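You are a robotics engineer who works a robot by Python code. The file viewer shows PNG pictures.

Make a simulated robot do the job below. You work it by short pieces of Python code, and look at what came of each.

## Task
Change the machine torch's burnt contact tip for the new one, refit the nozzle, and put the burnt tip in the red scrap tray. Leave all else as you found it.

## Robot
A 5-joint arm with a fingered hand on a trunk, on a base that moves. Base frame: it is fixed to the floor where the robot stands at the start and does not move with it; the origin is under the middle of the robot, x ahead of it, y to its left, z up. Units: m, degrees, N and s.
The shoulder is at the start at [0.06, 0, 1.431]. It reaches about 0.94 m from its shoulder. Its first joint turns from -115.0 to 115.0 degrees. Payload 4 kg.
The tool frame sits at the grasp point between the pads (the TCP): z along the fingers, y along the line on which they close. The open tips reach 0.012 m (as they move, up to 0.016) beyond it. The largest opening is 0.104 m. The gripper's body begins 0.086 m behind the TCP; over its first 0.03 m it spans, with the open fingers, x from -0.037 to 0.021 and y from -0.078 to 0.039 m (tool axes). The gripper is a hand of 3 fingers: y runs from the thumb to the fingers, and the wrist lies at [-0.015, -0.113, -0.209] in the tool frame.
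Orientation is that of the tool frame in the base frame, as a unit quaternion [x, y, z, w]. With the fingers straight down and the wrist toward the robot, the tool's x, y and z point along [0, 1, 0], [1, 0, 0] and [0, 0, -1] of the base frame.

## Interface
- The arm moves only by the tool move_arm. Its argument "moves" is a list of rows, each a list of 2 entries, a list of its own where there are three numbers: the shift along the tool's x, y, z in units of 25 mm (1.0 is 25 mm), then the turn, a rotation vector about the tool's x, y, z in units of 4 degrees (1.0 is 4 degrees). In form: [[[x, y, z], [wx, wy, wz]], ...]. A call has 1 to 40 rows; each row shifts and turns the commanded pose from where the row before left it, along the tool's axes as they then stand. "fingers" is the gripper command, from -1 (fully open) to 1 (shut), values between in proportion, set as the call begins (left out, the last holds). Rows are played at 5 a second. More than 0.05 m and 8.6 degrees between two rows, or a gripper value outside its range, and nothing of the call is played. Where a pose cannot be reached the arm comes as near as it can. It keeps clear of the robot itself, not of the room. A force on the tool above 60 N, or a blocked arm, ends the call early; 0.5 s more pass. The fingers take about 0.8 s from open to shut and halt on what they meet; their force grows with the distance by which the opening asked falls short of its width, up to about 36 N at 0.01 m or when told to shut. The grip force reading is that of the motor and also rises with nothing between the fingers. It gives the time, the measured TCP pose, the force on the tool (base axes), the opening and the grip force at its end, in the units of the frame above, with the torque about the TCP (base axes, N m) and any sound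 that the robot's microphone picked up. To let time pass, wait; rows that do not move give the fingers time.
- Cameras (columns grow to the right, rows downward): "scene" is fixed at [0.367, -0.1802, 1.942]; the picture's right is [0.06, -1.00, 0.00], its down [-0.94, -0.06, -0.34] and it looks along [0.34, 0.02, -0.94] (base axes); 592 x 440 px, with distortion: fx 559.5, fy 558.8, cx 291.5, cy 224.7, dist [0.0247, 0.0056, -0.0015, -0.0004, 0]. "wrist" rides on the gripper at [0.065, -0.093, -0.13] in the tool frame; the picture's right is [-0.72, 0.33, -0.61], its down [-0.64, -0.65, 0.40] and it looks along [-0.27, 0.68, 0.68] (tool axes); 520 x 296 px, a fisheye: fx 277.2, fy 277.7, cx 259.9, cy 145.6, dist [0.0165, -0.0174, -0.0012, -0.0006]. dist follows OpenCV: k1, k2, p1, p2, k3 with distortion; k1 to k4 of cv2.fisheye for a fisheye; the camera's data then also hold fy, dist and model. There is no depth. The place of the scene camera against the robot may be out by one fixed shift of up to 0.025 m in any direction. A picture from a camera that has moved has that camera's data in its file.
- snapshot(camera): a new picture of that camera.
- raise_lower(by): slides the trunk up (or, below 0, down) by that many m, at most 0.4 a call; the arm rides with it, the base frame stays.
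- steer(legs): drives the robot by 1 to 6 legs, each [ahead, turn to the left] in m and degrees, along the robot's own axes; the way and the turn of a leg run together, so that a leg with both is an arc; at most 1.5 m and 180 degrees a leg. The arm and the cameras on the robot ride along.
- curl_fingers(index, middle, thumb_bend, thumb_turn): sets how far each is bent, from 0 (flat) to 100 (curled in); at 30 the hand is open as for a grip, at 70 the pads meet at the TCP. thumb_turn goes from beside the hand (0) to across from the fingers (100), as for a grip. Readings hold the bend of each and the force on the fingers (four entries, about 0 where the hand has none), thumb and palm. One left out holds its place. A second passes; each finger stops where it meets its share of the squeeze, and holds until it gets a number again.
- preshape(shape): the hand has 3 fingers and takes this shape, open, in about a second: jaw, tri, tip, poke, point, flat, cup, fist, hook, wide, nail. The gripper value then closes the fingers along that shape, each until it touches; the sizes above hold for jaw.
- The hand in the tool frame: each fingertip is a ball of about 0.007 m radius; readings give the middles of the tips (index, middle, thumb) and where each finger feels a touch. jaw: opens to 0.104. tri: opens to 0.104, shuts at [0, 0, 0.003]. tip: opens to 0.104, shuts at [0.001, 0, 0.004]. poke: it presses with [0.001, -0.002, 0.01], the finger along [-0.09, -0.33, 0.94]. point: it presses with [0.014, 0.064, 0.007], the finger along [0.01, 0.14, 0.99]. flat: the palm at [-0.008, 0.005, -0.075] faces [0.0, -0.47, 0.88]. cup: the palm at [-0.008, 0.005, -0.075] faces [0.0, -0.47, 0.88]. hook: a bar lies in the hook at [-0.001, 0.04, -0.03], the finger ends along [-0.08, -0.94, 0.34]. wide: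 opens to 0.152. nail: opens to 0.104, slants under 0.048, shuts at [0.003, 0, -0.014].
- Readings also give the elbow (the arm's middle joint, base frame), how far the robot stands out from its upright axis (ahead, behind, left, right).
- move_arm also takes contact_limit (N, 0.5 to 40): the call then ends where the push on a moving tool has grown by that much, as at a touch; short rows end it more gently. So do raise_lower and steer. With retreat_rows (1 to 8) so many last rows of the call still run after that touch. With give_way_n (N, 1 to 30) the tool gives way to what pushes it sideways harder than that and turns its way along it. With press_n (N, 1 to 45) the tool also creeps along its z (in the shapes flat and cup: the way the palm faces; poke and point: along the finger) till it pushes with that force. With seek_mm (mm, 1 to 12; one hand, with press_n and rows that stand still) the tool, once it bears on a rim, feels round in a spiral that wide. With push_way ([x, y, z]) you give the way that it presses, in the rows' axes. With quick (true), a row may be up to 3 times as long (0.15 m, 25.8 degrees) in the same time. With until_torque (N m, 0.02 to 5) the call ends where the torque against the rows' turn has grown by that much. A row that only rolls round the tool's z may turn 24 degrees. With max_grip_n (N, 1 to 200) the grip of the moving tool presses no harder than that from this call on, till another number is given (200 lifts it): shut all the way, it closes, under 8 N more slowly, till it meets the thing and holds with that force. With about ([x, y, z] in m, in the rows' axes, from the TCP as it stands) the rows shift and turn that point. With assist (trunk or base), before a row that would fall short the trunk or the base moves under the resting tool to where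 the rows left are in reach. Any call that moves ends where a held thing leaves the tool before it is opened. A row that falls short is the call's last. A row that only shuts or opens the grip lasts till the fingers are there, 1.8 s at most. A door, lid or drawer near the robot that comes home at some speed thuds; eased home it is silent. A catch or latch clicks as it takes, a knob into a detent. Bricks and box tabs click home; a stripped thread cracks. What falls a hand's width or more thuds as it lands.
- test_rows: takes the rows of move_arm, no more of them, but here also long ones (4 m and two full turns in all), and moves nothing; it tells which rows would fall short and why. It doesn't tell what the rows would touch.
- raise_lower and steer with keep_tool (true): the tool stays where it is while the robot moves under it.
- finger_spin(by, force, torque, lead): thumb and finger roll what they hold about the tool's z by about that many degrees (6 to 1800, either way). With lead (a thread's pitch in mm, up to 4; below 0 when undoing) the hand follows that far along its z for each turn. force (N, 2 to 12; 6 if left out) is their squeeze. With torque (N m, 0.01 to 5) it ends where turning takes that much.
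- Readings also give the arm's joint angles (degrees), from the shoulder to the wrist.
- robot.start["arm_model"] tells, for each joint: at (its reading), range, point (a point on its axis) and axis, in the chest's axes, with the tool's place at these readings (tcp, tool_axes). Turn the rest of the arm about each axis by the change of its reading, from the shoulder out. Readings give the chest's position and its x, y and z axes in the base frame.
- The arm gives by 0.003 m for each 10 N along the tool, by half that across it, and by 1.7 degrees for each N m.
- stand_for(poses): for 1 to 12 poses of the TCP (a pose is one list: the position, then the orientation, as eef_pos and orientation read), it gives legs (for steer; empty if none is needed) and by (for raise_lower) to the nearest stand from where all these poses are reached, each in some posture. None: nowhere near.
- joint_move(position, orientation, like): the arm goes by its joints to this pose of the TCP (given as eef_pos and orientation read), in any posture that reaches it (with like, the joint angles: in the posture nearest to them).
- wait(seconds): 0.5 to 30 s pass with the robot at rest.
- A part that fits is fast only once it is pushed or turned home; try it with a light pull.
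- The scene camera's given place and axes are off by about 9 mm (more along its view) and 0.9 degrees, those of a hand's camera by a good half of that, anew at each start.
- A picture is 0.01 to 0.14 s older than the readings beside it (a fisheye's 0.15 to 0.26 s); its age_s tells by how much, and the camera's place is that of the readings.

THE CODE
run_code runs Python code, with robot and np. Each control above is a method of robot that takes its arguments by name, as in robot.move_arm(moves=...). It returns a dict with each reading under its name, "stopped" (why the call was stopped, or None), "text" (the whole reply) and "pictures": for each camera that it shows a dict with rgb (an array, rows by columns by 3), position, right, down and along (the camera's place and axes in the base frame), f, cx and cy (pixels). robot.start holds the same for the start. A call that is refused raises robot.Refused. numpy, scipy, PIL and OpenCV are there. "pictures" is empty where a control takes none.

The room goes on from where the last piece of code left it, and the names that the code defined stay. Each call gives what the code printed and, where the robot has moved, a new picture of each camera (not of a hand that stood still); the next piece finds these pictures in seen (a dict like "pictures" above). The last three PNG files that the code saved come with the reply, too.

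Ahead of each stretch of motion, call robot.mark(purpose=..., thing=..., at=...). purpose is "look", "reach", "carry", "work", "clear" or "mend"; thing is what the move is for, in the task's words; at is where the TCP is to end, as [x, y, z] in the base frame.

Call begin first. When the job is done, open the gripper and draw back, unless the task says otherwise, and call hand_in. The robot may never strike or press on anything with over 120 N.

Request:
begin()

```text
The code runs in /workdir/runs/start0.
clock: 0.0
eef_pos: [0.2801, 0.1807, 0.9559]
orientation: [0.452, 0.857, 0.227, 0.097]
wrist_force: [0.6, -0.1, -0.2]
ft_torque: [0.0, 0.01, -0.02]
opening: 0.1037
grip_force: 0.0
shape: jaw
bend: [30.0, 30.0, 30.0, 97.0]
finger forces: [0.0, 0.0, 0.1, 0.1, 0.1, 0.1]
fingertips: [[0.0059, 0.0583, 0.0032], [-0.0105, 0.0589, 0.0039], [-0.0002, -0.0593, 0.0025]]
joint angles: [-35.9, 98.6, 0.0, 131.0, 0.0, -115.2, 2.5]
elbow: [0.3273, 0.1943, 1.3455]
trunk travel left (down, up): [-0.944, 0.046]
robot x, y, heading: [-0.0035, 0.0027, -0.0]
stands out: [0.411, 0.286, 0.326, 0.326]
chest position: [-0.0005, -0.0002, 1.4311]
chest axes: [[1.0, 0.0, 0.0], [0.0, 1.0, -0.0001], [0.0, 0.0001, 1.0]]
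at 0 s; pictures: scene, wrist
```

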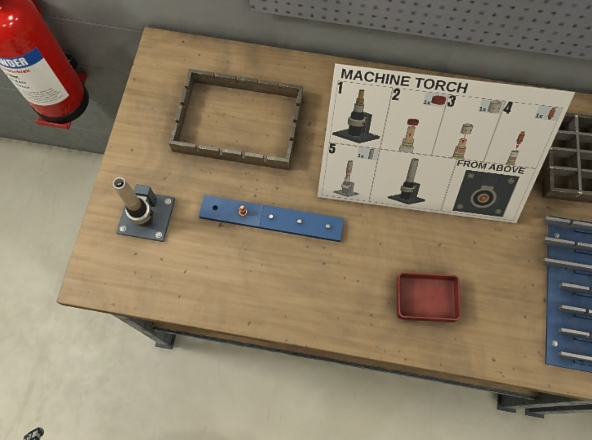

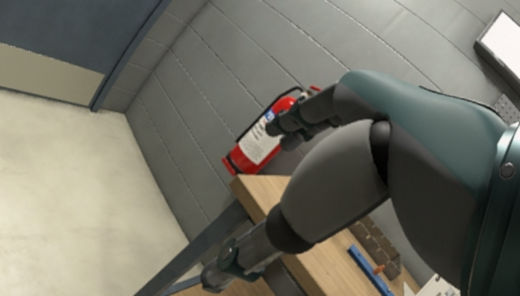

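```python
import numpy as np, cv2, json
from PIL import Image
st=robot.start
for k,v in st.items():
    if k!='pictures': print(k, v)
for k,v in st['pictures'].items():
    print(k,{a:b for a,b in v.items() if a!='rgb'})
def crop(rgb,x0,y0,x1,y1,s,name):
    im=Image.fromarray(np.asarray(rgb)[y0:y1,x0:x1]).resize((int((x1-x0)*s),int((y1-y0)*s)),Image.LANCZOS); im.save(name)
sc=st['pictures']['scene']['rgb']
crop(sc,310,55,585,230,5,'card.png')
crop(sc,95,160,355,260,6,'torch.png')
crop(sc,0,0,592,440,2.5,'all.png')
```

```text
stopped None
text clock: 0.0
eef_pos: [0.2801, 0.1807, 0.9559]
orientation: [0.452, 0.857, 0.227, 0.097]
wrist_force: [0.6, -0.1, -0.2]
ft_torque: [0.0, 0.01, -0.02]
opening: 0.1037
grip_force: 0.0
shape: jaw
bend: [30.0, 30.0, 30.0, 97.0]
finger forces: [0.0, 0.0, 0.1, 0.1, 0.1, 0.1]
fingertips: [[0.0059, 0.0583, 0.0032], [-0.0105, 0.0589, 0.0039], [-0.0002, -0.0593, 0.0025]]
joint angles: [-35.9, 98.6, 0.0, 131.0, 0.0, -115.2, 2.5]
elbow: [0.3273, 0.1943, 1.3455]
trunk travel left (down, up): [-0.944, 0.046]
robot x, y, heading: [-0.0035, 0.0027, -0.0]
stands out: [0.411, 0.286, 0.326, 0.326]
chest position: [-0.0005, -0.0002, 1.4311]
chest axes: [[1.0, 0.0, 0.0], [0.0, 1.0, -0.0001], [0.0, 0.0001, 1.0]]
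clock 0.0
eef_pos [0.2801, 0.1807, 0.9559]
orientation [0.452, 0.857, 0.227, 0.097]
wrist_force [0.6, -0.1, -0.2]
ft_torque [0.0, 0.01, -0.02]
opening 0.1037
grip_force 0.0
shape jaw
bend [30.0, 30.0, 30.0, 97.0]
finger forces [0.0, 0.0, 0.1, 0.1, 0.1, 0.1]
fingertips [[0.0059, 0.0583, 0.0032], [-0.0105, 0.0589, 0.0039], [-0.0002, -0.0593, 0.0025]]
joint angles [-35.9, 98.6, 0.0, 131.0, 0.0, -115.2, 2.5]
elbow [0.3273, 0.1943, 1.3455]
trunk travel left (down, up) [-0.944, 0.046]
robot x, y, heading [-0.0035, 0.0027, -0.0]
stands out [0.411, 0.286, 0.326, 0.326]
chest position [-0.0005, -0.0002, 1.4311]
chest axes [[1.0, 0.0, 0.0], [0.0, 1.0, -0.0001], [0.0, 0.0001, 1.0]]
arm_model {'at': [-35.94, 98.62, 0.0, 131.02, 0.0, -115.17, 2.5], 'range': [[-112.0, 112.0], [-18.0, 155.0], [0.0, 0.0], [2.0, 147.0], [0.0, 0.0], [-115.0, 115.0], [-172.0, 172.0]], 'point': [[0.06, -0.0002, -0.0999], [0.06, -0.0002, 0.0001], [0.1415, 0.0589, -0.0152], [0.3271, 0.1934, -0.0877], [0.2767, 0.1569, -0.1897], [0.1279, 0.0491, -0.3459], [0.1795, 0.0865, -0.3749]], 'axis': [[0.0, 0.0001, -1.0], [-0.5869, 0.8097, 0.0001], [0.0, 0.0, 0.0], [-0.5869, 0.8097, 0.0001], [0.0, 0.0, 0.0], [-0.5869, 0.8097, 0.0001], [0.737, 0.5342, -0.4141]], 'slides': [False, False, False, False, False, False, False], 'tcp': [0.2801, 0.1799, -0.4748], 'tool_axes': [[-0.5717, 0.8195, 0.0399], [0.7315, 0.4871, 0.4771], [0.3715, 0.3019, -0.878]]}
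scene {'position': array([ 0.367 , -0.1802,  1.942 ]), 'right': array([ 0.0633, -0.998 ,  0.    ]), 'down': array([-0.94  , -0.0596, -0.3359]), 'along': array([ 0.3353,  0.0213, -0.9419]), 'f': 559.5, 'cx': 291.5, 'cy': 224.7, 'fy': 558.8, 'dist': array([ 0.0247,  0.0056, -0.0015, -0.0004,  0.    ]), 'model': 'radial', 'age_s': 0.037}
wrist {'position': array([0.1253, 0.1484, 1.0276]), 'right': array([ 0.4227, -0.6148,  0.6659]), 'down': array([ 0.0408, -0.721 , -0.6917]), 'along': array([ 0.9053,  0.3196, -0.2797]), 'f': 277.2, 'cx': 259.9, 'cy': 145.6, 'fy': 277.7, 'dist': array([ 0.0165, -0.0174, -0.0012, -0.0006]), 'model': 'fisheye', 'age_s': 0.177}
at 0 s; pictures: card.png, torch.png, all.png
```

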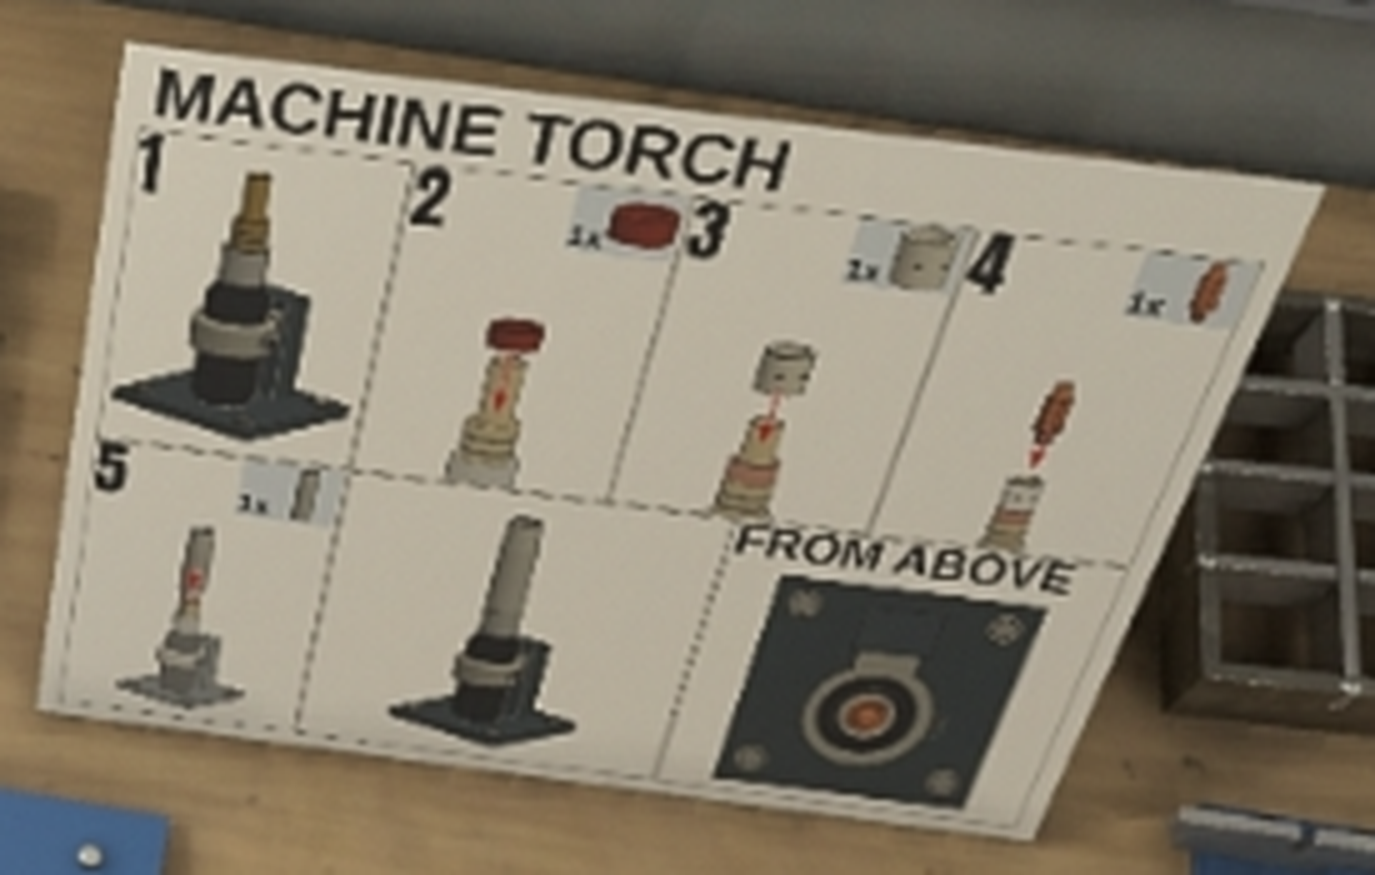

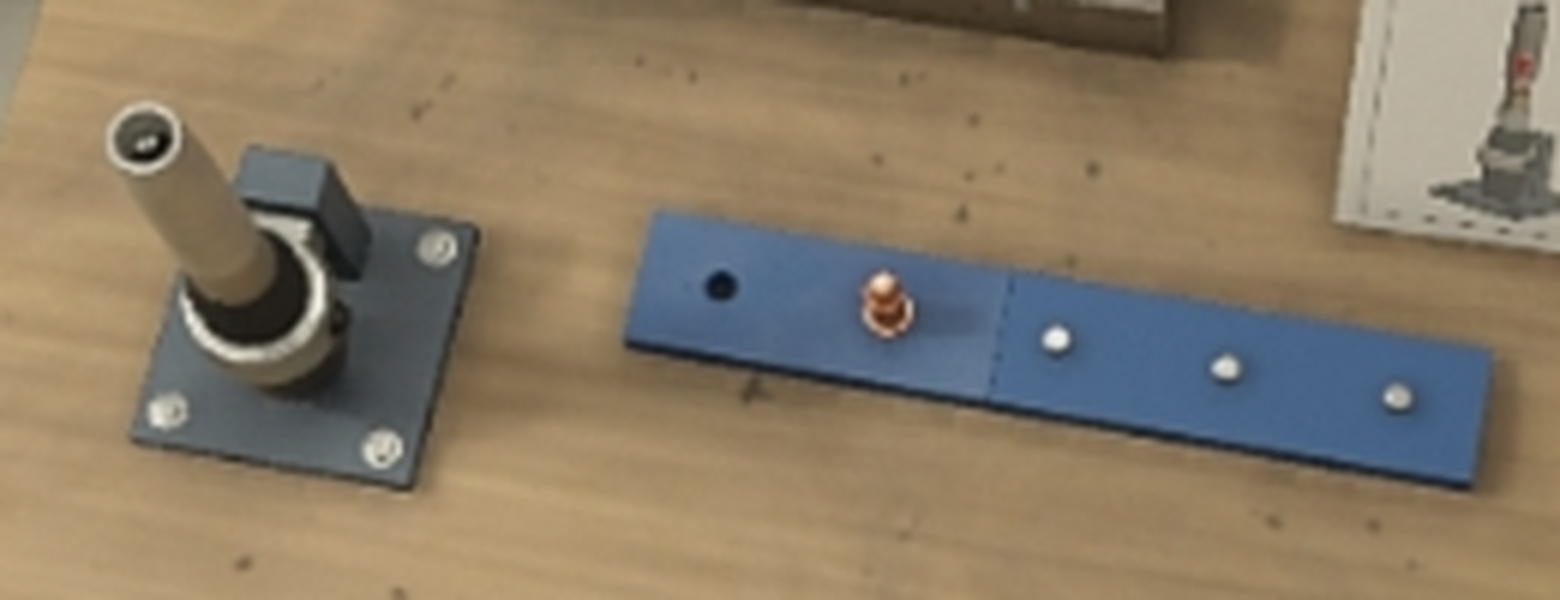

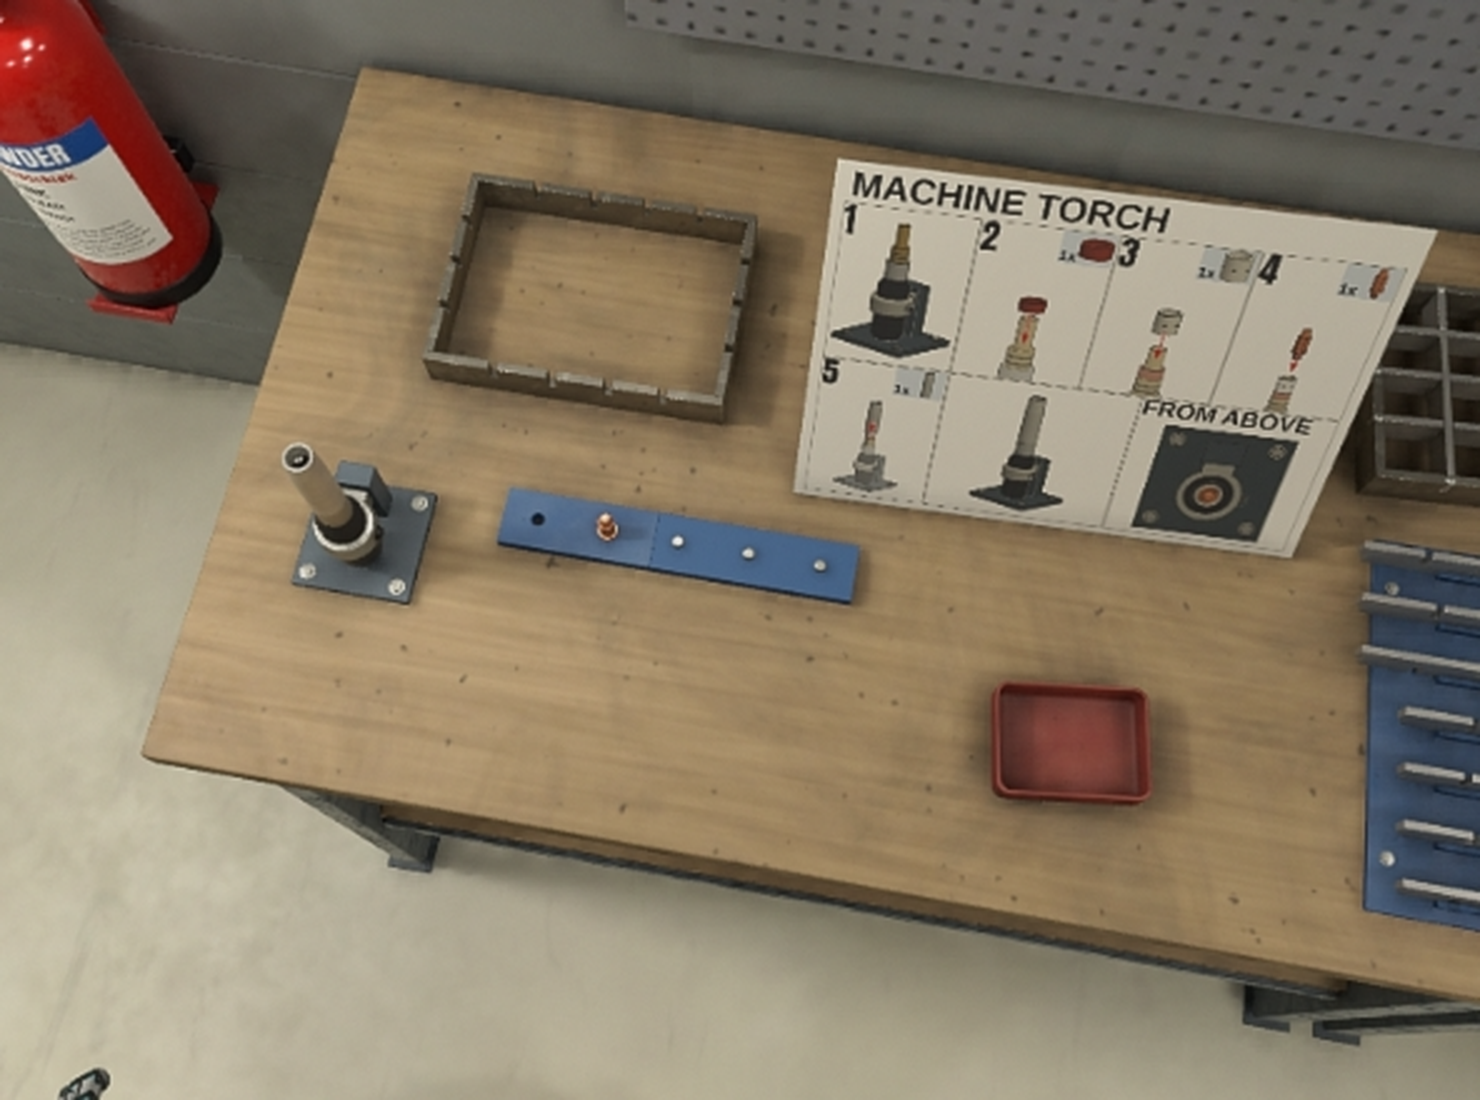

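```python
from scipy.spatial.transform import Rotation as Rot
from scipy.optimize import least_squares
def camR(c): return np.stack([c['right'],c['down'],c['along']],1)
def Kof(c): return np.array([[c['f'],0,c['cx']],[0,c.get('fy',c['f']),c['cy']],[0,0,1.]])
def ray(c,u,v):
    p=np.array([[[u,v]]],float)
    if c['model']=='fisheye': n=cv2.fisheye.undistortPoints(p,Kof(c),np.array(c['dist'],float))[0,0]
    else: n=cv2.undistortPoints(p,Kof(c),np.array(c['dist'],float))[0,0]
    d=camR(c)@np.array([n[0],n[1],1.]); return np.array(c['position'],float),d/np.linalg.norm(d)
def proj(c,P):
    P=np.atleast_2d(np.array(P,float)); q=(P-c['position'])@camR(c)
    if c['model']=='fisheye':
        r=np.hypot(q[:,0],q[:,1]); th=np.arctan2(r,q[:,2]); k=c['dist']
        td=th*(1+k[0]*th**2+k[1]*th**4+k[2]*th**6+k[3]*th**8)
        o=np.stack([c['f']*td*q[:,0]/r+c['cx'],c['fy']*td*q[:,1]/r+c['cy']],1)
    else:
        o=cv2.projectPoints(q,np.zeros(3),np.zeros(3),Kof(c),np.array(c['dist'],float))[0][:,0]
    return o if len(o)>1 else o[0]
def onz(c,u,v,z):
    o,d=ray(c,u,v); return o+d*(z-o[2])/d[2]
def tri(rays):
    A=np.zeros((3,3));b=np.zeros(3)
    for o,d in rays:
        M=np.eye(3)-np.outer(d,d);A+=M;b+=M@o
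    P=np.linalg.solve(A,b)
    return P,[np.linalg.norm(np.cross(P-o,d)) for o,d in rays]
S0=st['pictures']['scene'];W0=st['pictures']['wrist']
crop(W0['rgb'],200,140,460,296,6,'w.png')
for z in (0.8,0.85,0.9,0.95):
    print(z)
    for n,p in dict(nl=(57,301),fl=(145,27),rackL=(200,217),rackR=(342,240),rackRf=(344,219),base=(117,233),tray=(428,297),nr=(591,402)).items():
        P=onz(S0,*p,z); print('  ',n,P.round(3),proj(W0,P).round(0))
```

```text
0.8
   nl [0.576 0.316 0.8  ] [226. 174.]
   fl [1.267 0.238 0.8  ] [326. 179.]
   rackL [0.779 0.045 0.8  ] [337. 252.]
   rackR [ 0.746 -0.265  0.8  ] [408. 342.]
   rackRf [ 0.794 -0.267  0.8  ] [409. 332.]
   base [0.731 0.219 0.8  ] [286. 202.]
   tray [ 0.633 -0.446  0.8  ] [441. 403.]
   nr [ 0.446 -0.755  0.8  ] [470. 466.]
0.85
   nl [0.567 0.295 0.85 ] [248. 165.]
   fl [1.227 0.22  0.85 ] [336. 175.]
   rackL [0.761 0.036 0.85 ] [355. 245.]
   rackR [ 0.729 -0.261  0.85 ] [425. 334.]
   rackRf [ 0.775 -0.264  0.85 ] [424. 325.]
   base [0.715 0.201 0.85 ] [305. 195.]
   tray [ 0.621 -0.435  0.85 ] [458. 394.]
   nr [ 0.443 -0.73   0.85 ] [485. 457.]
0.9
   nl [0.558 0.273 0.9  ] [273. 155.]
   fl [1.188 0.202 0.9  ] [347. 170.]
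   rackL [0.743 0.026 0.9  ] [374. 237.]
   rackR [ 0.712 -0.257  0.9  ] [443. 325.]
   rackRf [ 0.757 -0.26   0.9  ] [441. 316.]
   base [0.699 0.184 0.9  ] [325. 187.]
   tray [ 0.609 -0.423  0.9  ] [475. 384.]
   nr [ 0.439 -0.704  0.9  ] [500. 447.]
0.95
   nl [0.549 0.251 0.95 ] [300. 144.]
   fl [1.149 0.183 0.95 ] [359. 165.]
   rackL [0.725 0.016 0.95 ] [394. 228.]
   rackR [ 0.696 -0.254  0.95 ] [461. 315.]
   rackRf [ 0.738 -0.256  0.95 ] [458. 307.]
   base [0.683 0.166 0.95 ] [347. 178.]
   tray [ 0.598 -0.411  0.95 ] [494. 372.]
   nr [ 0.436 -0.679  0.95 ] [516. 435.]
at 0 s; pictures: w.png
```

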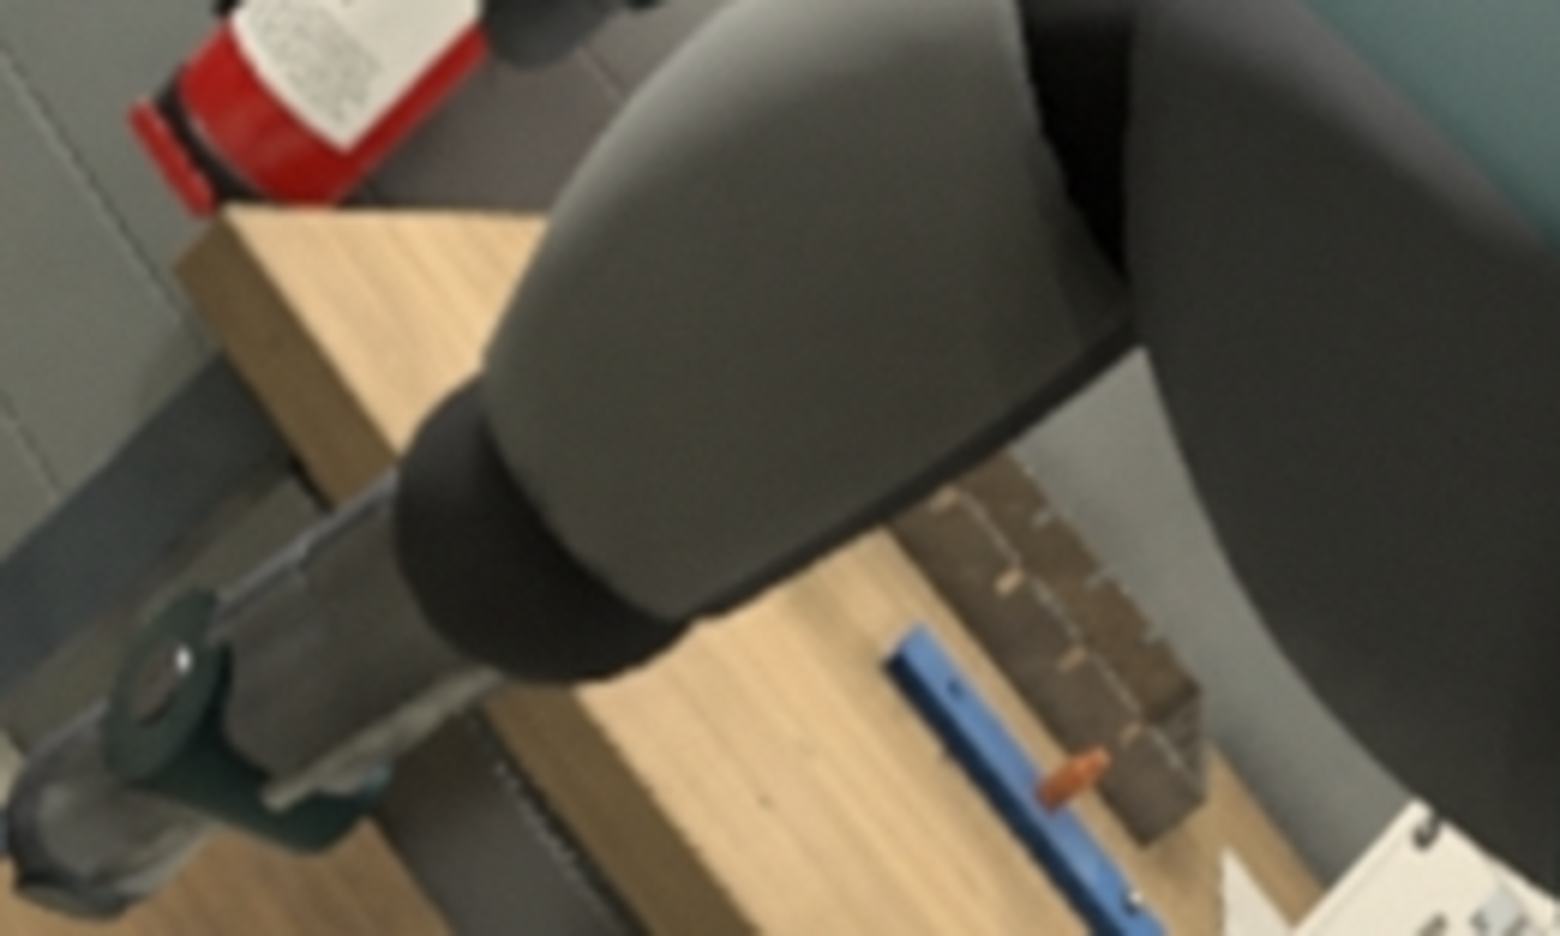

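```python
def cw(x,y,x0=200,y0=140,s=6): return (x0+x/s-0.5,y0+y/s-0.5)
def cs(x,y): return cw(x,y,95,160,6)
pairs=dict(corner=((57,300.8),cw(225,208)),
 rackNL=(cs(624,340),cw(900,650)),rackFL=(cs(657,210),cw(922,624)),hole=(cs(721,286),cw(956,686)),
 tiptop=(cs(884,281),cw(1106,755)),tipbase=(cs(888,315),cw(1046,800)),peg1=(cs(1056,339),cw(1137,895)),
 frameNR=((723/2.5-.5,420/2.5-.5),cw(1145,845)),card=((795/2.5-.5,492/2.5-.5),cw(1225,850)))
for k,(a,b) in pairs.items():
    P,e=tri([ray(S0,*a),ray(W0,*b)]); print(k,P.round(4),np.round(e,4))
for z in (0.83,0.84):
    for n,p in dict(b1=cs(167,410),b2=cs(382,449),b3=cs(436,246),c1=cs(131,438),c2=cs(411,484),c3=cs(479,227)).items():
        print(z,n,onz(S0,*p,z).round(4))
for z in (0.95,0.98,1.0,1.02,1.04):
    print(z,onz(S0,*cs(145,138),z).round(4))
```

```text
corner [0.5731 0.3035 0.8205] [0.0036 0.0036]
rackNL [0.7671 0.04   0.8348] [0.002 0.002]
rackFL [0.8173 0.0343 0.8344] [0.0019 0.0019]
hole [0.7893 0.0087 0.836 ] [0.0013 0.0013]
tiptop [ 0.7828 -0.0526  0.8668] [0.0016 0.0016]
tipbase [ 0.7816 -0.0519  0.8364] [0.0021 0.0021]
peg1 [ 0.7753 -0.1105  0.841 ] [0.0005 0.0005]
frameNR [ 0.8979 -0.1403  0.8244] [0. 0.]
card [ 0.834  -0.1768  0.8593] [0.0325 0.0325]
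0.83 b1 [0.7332 0.1991 0.83  ]
0.83 b2 [0.7237 0.1222 0.83  ]
0.83 b3 [0.8009 0.1139 0.83  ]
0.83 c1 [0.7221 0.2098 0.83  ]
0.83 c2 [0.7115 0.1103 0.83  ]
0.83 c3 [0.8091 0.0996 0.83  ]
0.84 b1 [0.7299 0.1957 0.84  ]
0.84 b2 [0.7205 0.1195 0.84  ]
0.84 b3 [0.7969 0.1113 0.84  ]
0.84 c1 [0.7189 0.2063 0.84  ]
0.84 c2 [0.7085 0.1077 0.84  ]
0.84 c3 [0.8051 0.0971 0.84  ]
0.95 [0.7852 0.1803 0.95  ]
0.98 [0.7726 0.1694 0.98  ]
1.0 [0.7641 0.1621 1.    ]
1.02 [0.7557 0.1548 1.02  ]
1.04 [0.7473 0.1476 1.04  ]
at 0 s; pictures: none, as the robot has not moved
```

```python
AM=st['arm_model']
def fk(q,chest=np.array(st['chest position'])):
    Rt=np.array(AM['tool_axes']).T; p=np.array(AM['tcp'],float)
    for i in reversed(range(7)):
        a=np.array(AM['axis'][i],float)
        if np.linalg.norm(a)<.5: continue
        R=Rot.from_rotvec(a/np.linalg.norm(a)*np.radians(q[i]-AM['at'][i])).as_matrix(); c=np.array(AM['point'][i])
        p=c+R@(p-c); Rt=R@Rt
    return p+chest,Rt
p,R=fk([0,30,0,40,0,-17,0]); print(p,R.round(4))
LAT=p[1]-(-0.0004)
SH=np.array([0.0595,-0.0004])
def Rdown(P,tilt=0.):
    d=np.array(P[:2])-SH; psi=np.arctan2(d[1],d[0])-np.arcsin(LAT/np.linalg.norm(d))
    c,s=np.cos(psi),np.sin(psi)
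    R=np.array([[-s,c,0],[c,s,0],[0,0,-1.]]).T
    return R@Rot.from_rotvec([-np.radians(tilt),0,0]).as_matrix()
def poseof(r): return np.array(r['eef_pos'],float),Rot.from_quat(r['orientation']).as_matrix()
def rows_from(p0,R0,poses):
    rows=[]
    for p,R in poses:
        rows.append([(R0.T@(p-p0)/0.025).tolist(),(np.degrees(Rot.from_matrix(R0.T@R).as_rotvec())/4).tolist()]); p0,R0=p,R
    return rows
last=st
p0,R0=poseof(st)
print(Rdown(p0,28.6).round(3),R0.round(3))
def ease(n):
    t=np.arange(1,n+1)/n; return 0.5*t+0.5*(0.5-0.5*np.cos(np.pi*t))
P1=np.array([0.69,0.125,1.085])
C=np.array([0.46,0.16,1.075])
dR=Rot.from_matrix(Rdown(p0,28.6).T@R0).as_rotvec()
poses=[]
for t in ease(14):
    p=(1-t)**2*p0+2*t*(1-t)*C+t*t*P1
    poses.append((p,Rdown(p,28.6*(1-t))@Rot.from_rotvec(dR*(1-t)).as_matrix()))
rows1=rows_from(p0,R0,poses)
print(np.round([np.linalg.norm(r[0])*.025 for r in rows1],3),np.round([np.linalg.norm(r[1])*4 for r in rows1],1))
print(robot.test_rows(moves=rows1)['text'])
def pz(P): return list(P)+Rot.from_matrix(Rdown(P)).as_quat().tolist()
print(robot.stand_for(poses=[pz([.765,.156,.98]),pz([.765,.156,1.09]),pz([.782,-.052,.855]),pz([.627,-.44,.85]),pz([.775,-.11,.89])])['text'])
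```

```text
[0.7911818  0.01456302 1.97641681] [[-0.e+00 -1.e-04  1.e+00]
 [ 1.e+00 -1.e-04  0.e+00]
 [ 2.e-04  1.e+00  1.e-04]]
[[-0.593  0.707  0.385]
 [ 0.805  0.521  0.284]
 [ 0.     0.479 -0.878]] [[-0.572  0.731  0.372]
 [ 0.819  0.488  0.301]
 [ 0.039  0.477 -0.878]]
[0.018 0.023 0.028 0.032 0.036 0.038 0.039 0.04  0.039 0.037 0.034 0.03
 0.025 0.019] [2.3 2.8 3.2 3.4 3.5 3.5 3.4 3.2 3.  2.7 2.4 2.1 1.7 1.3]
every row is in reach
fingertips at the last pose, as now bent (base frame): [[0.746, 0.14, 1.082], [0.75, 0.123, 1.081], [0.632, 0.114, 1.083]]
legs: None
by: None
at 0 s; pictures: scene, wrist
```

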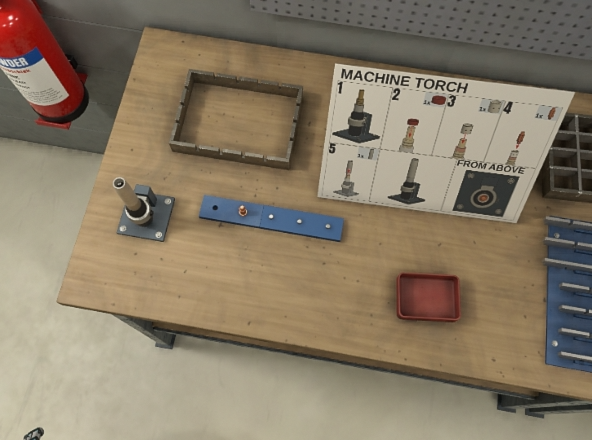

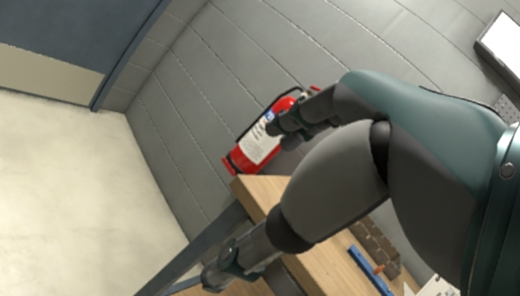

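```python
LOG={}
def show(r,keys=('clock','eef_pos','orientation','wrist_force','ft_torque','opening','grip_force','fingertips','finger forces','joint angles','chest position','stopped')):
    global last
    last=r
    print(r['text'])
    p,R=poseof(r); print('  z axis',R[:,2].round(4),'stopped',r['stopped'])
def snap(name,n=3,scene=True):
    out={}
    for cam in (('wrist','scene') if scene else ('wrist',)):
        ims=[];
        for i in range(n):
            s=robot.snapshot(camera=cam); c=s['pictures'][cam]; ims.append(np.asarray(c['rgb'],float))
        c=dict(c); c['rgb']=np.clip(np.mean(ims[1:] if n>1 else ims,0)+.5,0,255).astype(np.uint8); out[cam]=c
    out['r']=last; LOG[name]=out; return out
robot.mark(purpose='reach',thing='nozzle',at=P1.tolist())
r=robot.move_arm(moves=rows1); show(r)
o=snap('s1')
crop(o['wrist']['rgb'],0,0,520,296,3,'w.png')
```

```text
clock: 3.3
eef_pos: [0.689, 0.1231, 1.0848]
orientation: [0.642, 0.767, -0.001, 0.001]
wrist_force: [-0.1, -1.0, 1.6]
ft_torque: [0.01, 0.0, 0.02]
opening: 0.1038
grip_force: 0.0
shape: jaw
bend: [30.0, 30.0, 30.0, 97.0]
finger forces: [0.0, 0.0, 0.0, 0.1, 0.0, 0.0]
fingertips: [[0.0059, 0.0583, 0.0032], [-0.0105, 0.0589, 0.0039], [-0.0002, -0.0593, 0.0025]]
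joint angles: [-9.8, 58.7, 0.0, 89.6, 0.0, -5.1, -0.3]
elbow: [0.366, 0.0516, 1.5763]
joints allow a turn about the tool's z of: [0.0, 0.0]
trunk travel left (down, up): [-0.944, 0.046]
robot x, y, heading: [-0.0035, 0.0027, -0.0]
stands out: [0.768, 0.286, 0.326, 0.326]
chest position: [-0.0002, -0.0002, 1.4311]
chest axes: [[1.0, 0.0, -0.0002], [0.0, 1.0, -0.0001], [0.0002, 0.0001, 1.0]]
  z axis [ 2.0e-04 -2.8e-03 -1.0e+00] stopped None
at 3 s; pictures: scene, wrist, w.png
```

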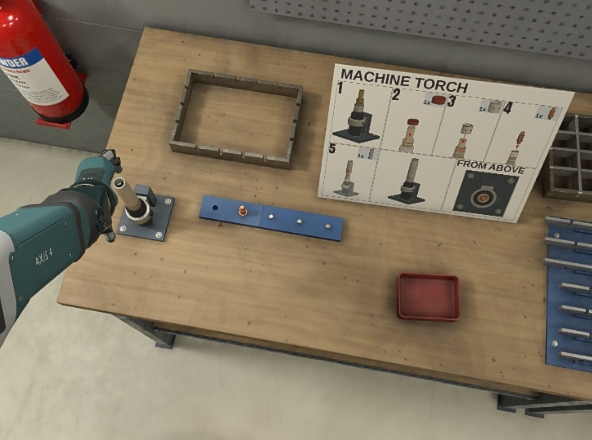

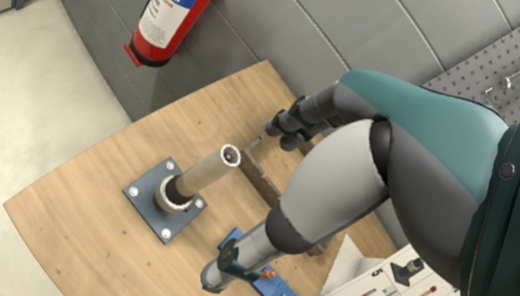

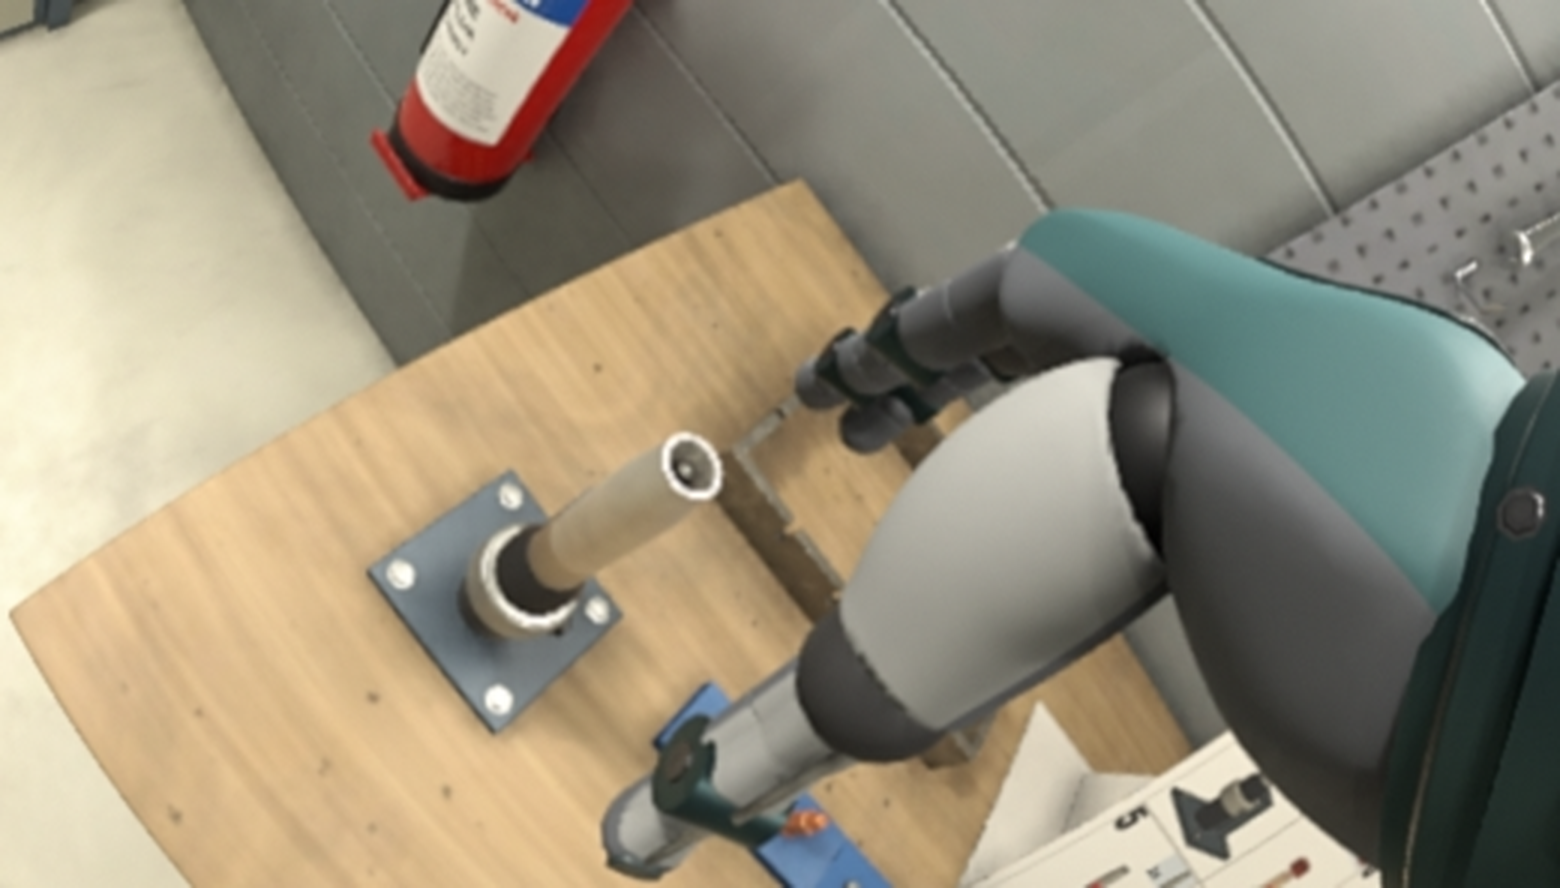

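```python
W1=LOG['s1']['wrist'];S1=LOG['s1']['scene']
def zoom(c,x0,y0,x1,y1,s,name,pts=None,curves=None,grid=10,gamma=1.0):
    rgb=np.asarray(c['rgb'])[y0:y1,x0:x1]
    if gamma!=1: rgb=(255*(rgb/255.)**gamma).astype(np.uint8)
    im=cv2.resize(rgb,None,fx=s,fy=s,interpolation=cv2.INTER_CUBIC).copy()
    T=lambda p:(int(round((p[0]-x0+.5)*s*16)),int(round((p[1]-y0+.5)*s*16)))
    if grid:
        for x in range((x0//grid+1)*grid,x1,grid):
            X=int((x-x0+.5)*s); cv2.line(im,(X,0),(X,8),(255,255,0),1); cv2.putText(im,str(x),(X-14,22),0,.45,(255,255,0),1)
        for y in range((y0//grid+1)*grid,y1,grid):
            Y=int((y-y0+.5)*s); cv2.line(im,(0,Y),(8,Y),(255,255,0),1); cv2.putText(im,str(y),(10,Y+5),0,.45,(255,255,0),1)
    for p in (pts if pts is not None else []): cv2.circle(im,T(p),40,(255,0,255),-1,cv2.LINE_AA,4)
    for cu in (curves or []): cv2.polylines(im,[np.array([T(p) for p in cu],np.int32)],False,(0,255,0),1,cv2.LINE_AA,4)
    Image.fromarray(im).save(name)
def ballc(c,P,rad=0.007):
    d=P-c['position'];d/=np.linalg.norm(d);a=np.cross(d,[0,0,1.]);a/=np.linalg.norm(a);b=np.cross(d,a)
    t=np.linspace(0,2*np.pi,40); return proj(c,P+rad*(np.outer(np.cos(t),a)+np.outer(np.sin(t),b)))
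def circ(c,P,rad):
    t=np.linspace(0,2*np.pi,50); return proj(c,np.array(P)+rad*np.stack([np.cos(t),np.sin(t),0*t],1))
def tipsW(r):
    p,R=poseof(r); return [p+R@np.array(t) for t in r['fingertips']]
zoom(W1,110,110,310,296,6,'w.png',curves=[ballc(W1,t) for t in tipsW(last)])
zoom(W1,190,100,310,190,12,'w2.png',curves=[ballc(W1,t) for t in tipsW(last)])
zoom(S1,80,140,190,250,10,'s.png',curves=[ballc(S1,t) for t in tipsW(last)])
P,e=tri([ray(S0,*cs(145,138)),ray(W1,692/3-.5,466/3-.5)]);print(P,e)
```

```text
[0.74833696 0.14845712 1.0301659 ] [np.float64(0.0035672747244759498), np.float64(0.003567274724475796)]
at 3 s; pictures: w.png, w2.png, s.png
```

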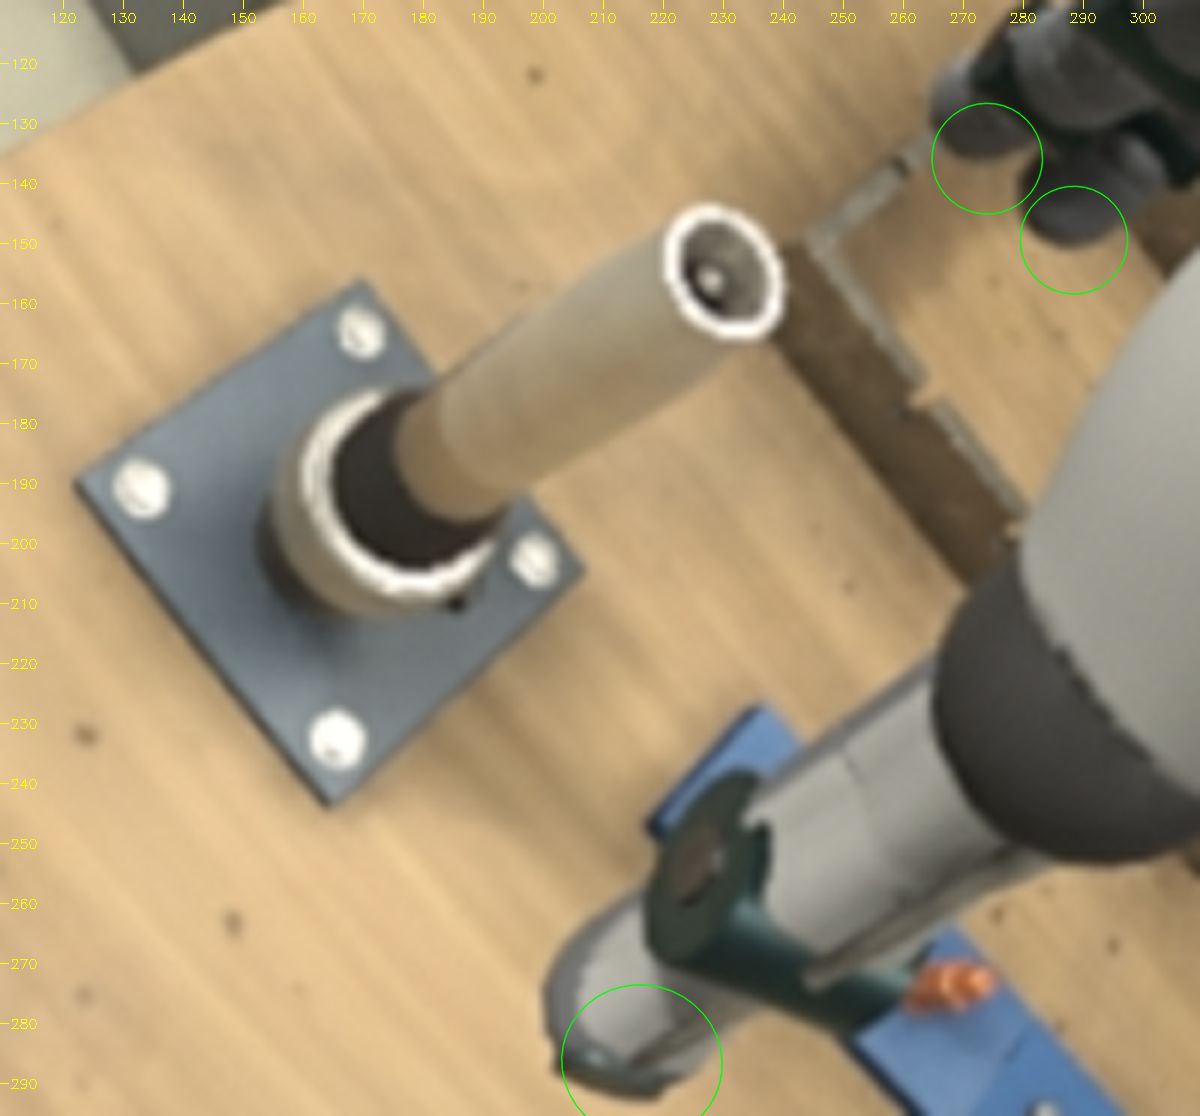

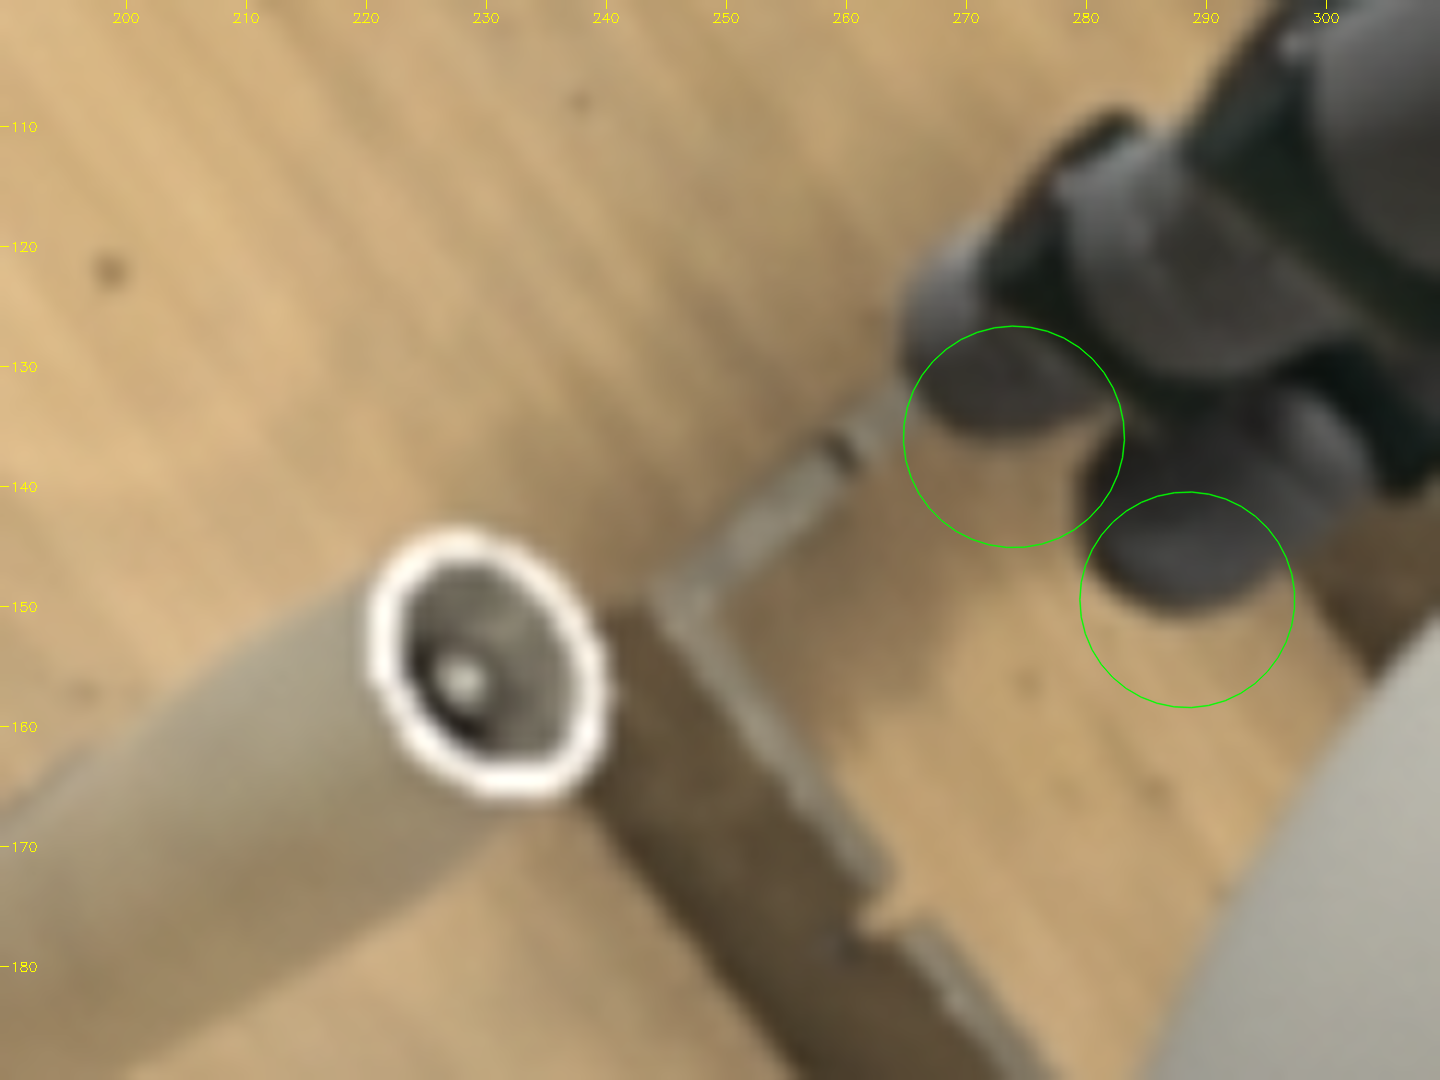

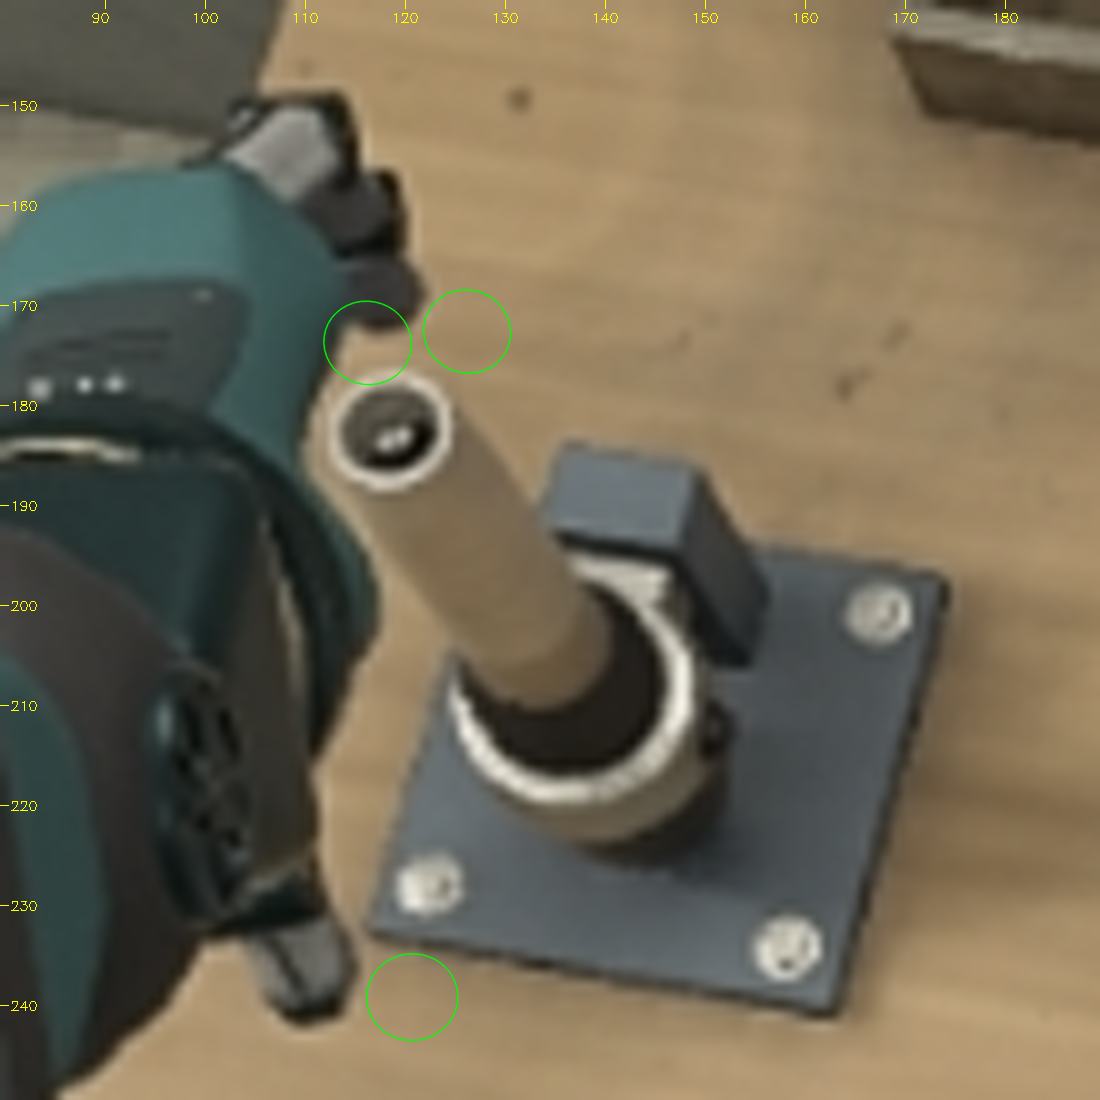

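```python
LOG['s0']=dict(wrist=W0,scene=S0,r=st)
p1,R1=poseof(LOG['s1']['r'])
print('cam in tool',R1.T@(W1['position']-p1),(R1.T@camR(W1)).round(4))
def fixcam(c,x):
    c=dict(c); R=camR(c); c['position']=np.array(c['position'])+R@x[:3]
    R2=R@Rot.from_rotvec(x[3:6]).as_matrix(); c['right'],c['down'],c['along']=R2[:,0],R2[:,1],R2[:,2]; return c
OBS=[]  # (view, cam, point, u, v, sigma)
def add(view,cam,d,sig=0.5):
    for k,uv in d.items(): OBS.append((view,cam,k,uv[0],uv[1],sig))
add('s0','scene',dict(nl=(57,300.8),fl=(144.3,26.6),rackNL=cs(624,340),rackFL=cs(657,210),frameNR=(288.7,167.5)),0.8)
add('s0','scene',dict(hole=cs(721,286),tiptop=cs(884,281),peg1=cs(1056,339),b1=(122.4,228.0),b2=(158.2,234.2),b3=(167.2,200.6),ntop=(118.6,182.6),sp1=(131.4,149.4)),0.4)
add('s0','wrist',dict(nl=cw(225,208),rackNL=cw(900,650),rackFL=cw(922,624),hole=cw(956,686),tiptop=cw(1106,755),peg1=cw(1137,895),frameNR=cw(1145,845)),0.8)
add('s1','wrist',dict(nl=(2.8,203.5),fl=(266.8,59.2),rackNL=(217.3,246.8),rackFL=(236.4,226.3),tiptop=(273.5,273.2)),0.8)
add('s1','wrist',dict(b1=(133.3,190.8),b2=(165.7,232.7),b3=(198.4,202.7),ntop=(230.1,154.7),sp1=(198.7,122.1)),0.4)
FOBS=[('s1','wrist',0,273.4,127.0,.6),('s1','wrist',1,288.2,141.6,.6),('s1','wrist',2,213,277.5,2.5),('s1','scene',1,117.2,168.2,.6),('s1','scene',2,110.5,236.5,1.2)]
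PT={}
def BA(extra=None,verbose=True):
    global XW,XS,PT
    names=sorted({o[2] for o in OBS}); names=[n for n in names if sum(o[2]==n for o in OBS)>1]
    x0=[np.zeros(12)]
    for n in names: x0.append(tri([ray(LOG[o[0]][o[1]],o[3],o[4]) for o in OBS if o[2]==n])[0])
    def res(x,det=False):
        P={n:x[12+3*i:15+3*i] for i,n in enumerate(names)}; cams={}; out=[];D=[]
        def C(v,c):
            if (v,c) not in cams: cams[v,c]=fixcam(LOG[v][c],x[:6] if c=='wrist' else x[6:12])
            return cams[v,c]
        for v,c,n,u,w,s in OBS:
            if n in P: e=proj(C(v,c),P[n])-[u,w]; out+=list(e/s); D.append((v,c,n,e.round(1)))
        for v,c,i,u,w,s in FOBS:
            e=proj(C(v,c),tipsW(LOG[v]['r'])[i])-[u,w]; out+=list(e/s); D.append((v,c,i,e.round(1)))
        out+=list(x[:3]/0.004)+list(x[3:6]/np.radians(.5))+list(x[6:9]/0.015)+list(x[9:12]/np.radians(.8))
        if extra: out+=list(extra(P))
        return D if det else np.array(out)
    s=least_squares(res,np.concatenate(x0),x_scale=0.01,loss='soft_l1',f_scale=2.)
    cov=np.linalg.inv(s.jac.T@s.jac); sd=np.sqrt(np.diag(cov))
    XW,XS=s.x[:6],s.x[6:12]; PT={n:s.x[12+3*i:15+3*i] for i,n in enumerate(names)}
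    print('cost',s.cost,'XW',XW[:3].round(4),np.degrees(XW[3:]).round(2),'XS',XS[:3].round(4),np.degrees(XS[3:]).round(2))
    for i,n in enumerate(names): print(n,PT[n].round(4),(sd[12+3*i:15+3*i]*1000).round(1))
    if verbose: print([d for d in res(s.x,True) if np.abs(d[3]).max()>0.9])
BA(lambda P:[(P['b1'][2]-P['b2'][2])/.0005,(P['b3'][2]-P['b2'][2])/.0005,(P['nl'][2]-P['fl'][2])/.001,(P['nl'][2]-P['sp1'][2])/.001])
print((PT['b1']+PT['b3'])/2)
```

```text
cam in tool [ 0.06591029 -0.09342343 -0.12996283] [[-0.7197 -0.639  -0.2713]
 [ 0.3244 -0.6551  0.6823]
 [-0.6139  0.4031  0.6788]]
cost 6.80741085014471 XW [-0.0002  0.0032  0.0004] [-0.87  0.15 -0.01] XS [0.0019 0.0032 0.0107] [-0.12  0.56 -0.07]
b1 [0.728  0.18   0.8292] [2.  1.7 3. ]
b2 [0.7194 0.1049 0.8291] [1.7 1.5 2.9]
b3 [0.7944 0.0969 0.8291] [2.  1.5 2.9]
fl [1.2423 0.2136 0.8158] [5.  2.8 2.3]
frameNR [ 0.8944 -0.1541  0.8177] [3.3 2.6 4.6]
hole [ 0.7867 -0.0047  0.829 ] [2.  1.9 3.5]
nl [0.5694 0.2894 0.8158] [2.3 2.1 2.1]
ntop [0.7511 0.1395 1.0159] [1.4 0.6 1.7]
peg1 [ 0.7725 -0.1238  0.8347] [2.  2.  3.8]
rackFL [0.815  0.0212 0.827 ] [2.2 1.8 3.2]
rackNL [0.7636 0.0275 0.8274] [2.  1.8 3. ]
sp1 [0.9159 0.1941 0.8161] [2.5 1.8 2.3]
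tiptop [ 0.7798 -0.0653  0.8608] [1.6 1.7 2.9]
[('s1', 'wrist', 2, array([ 2.7, -0.1]))]
[0.76120368 0.13844486 0.82912906]
at 3 s; pictures: none, as the robot has not moved
```

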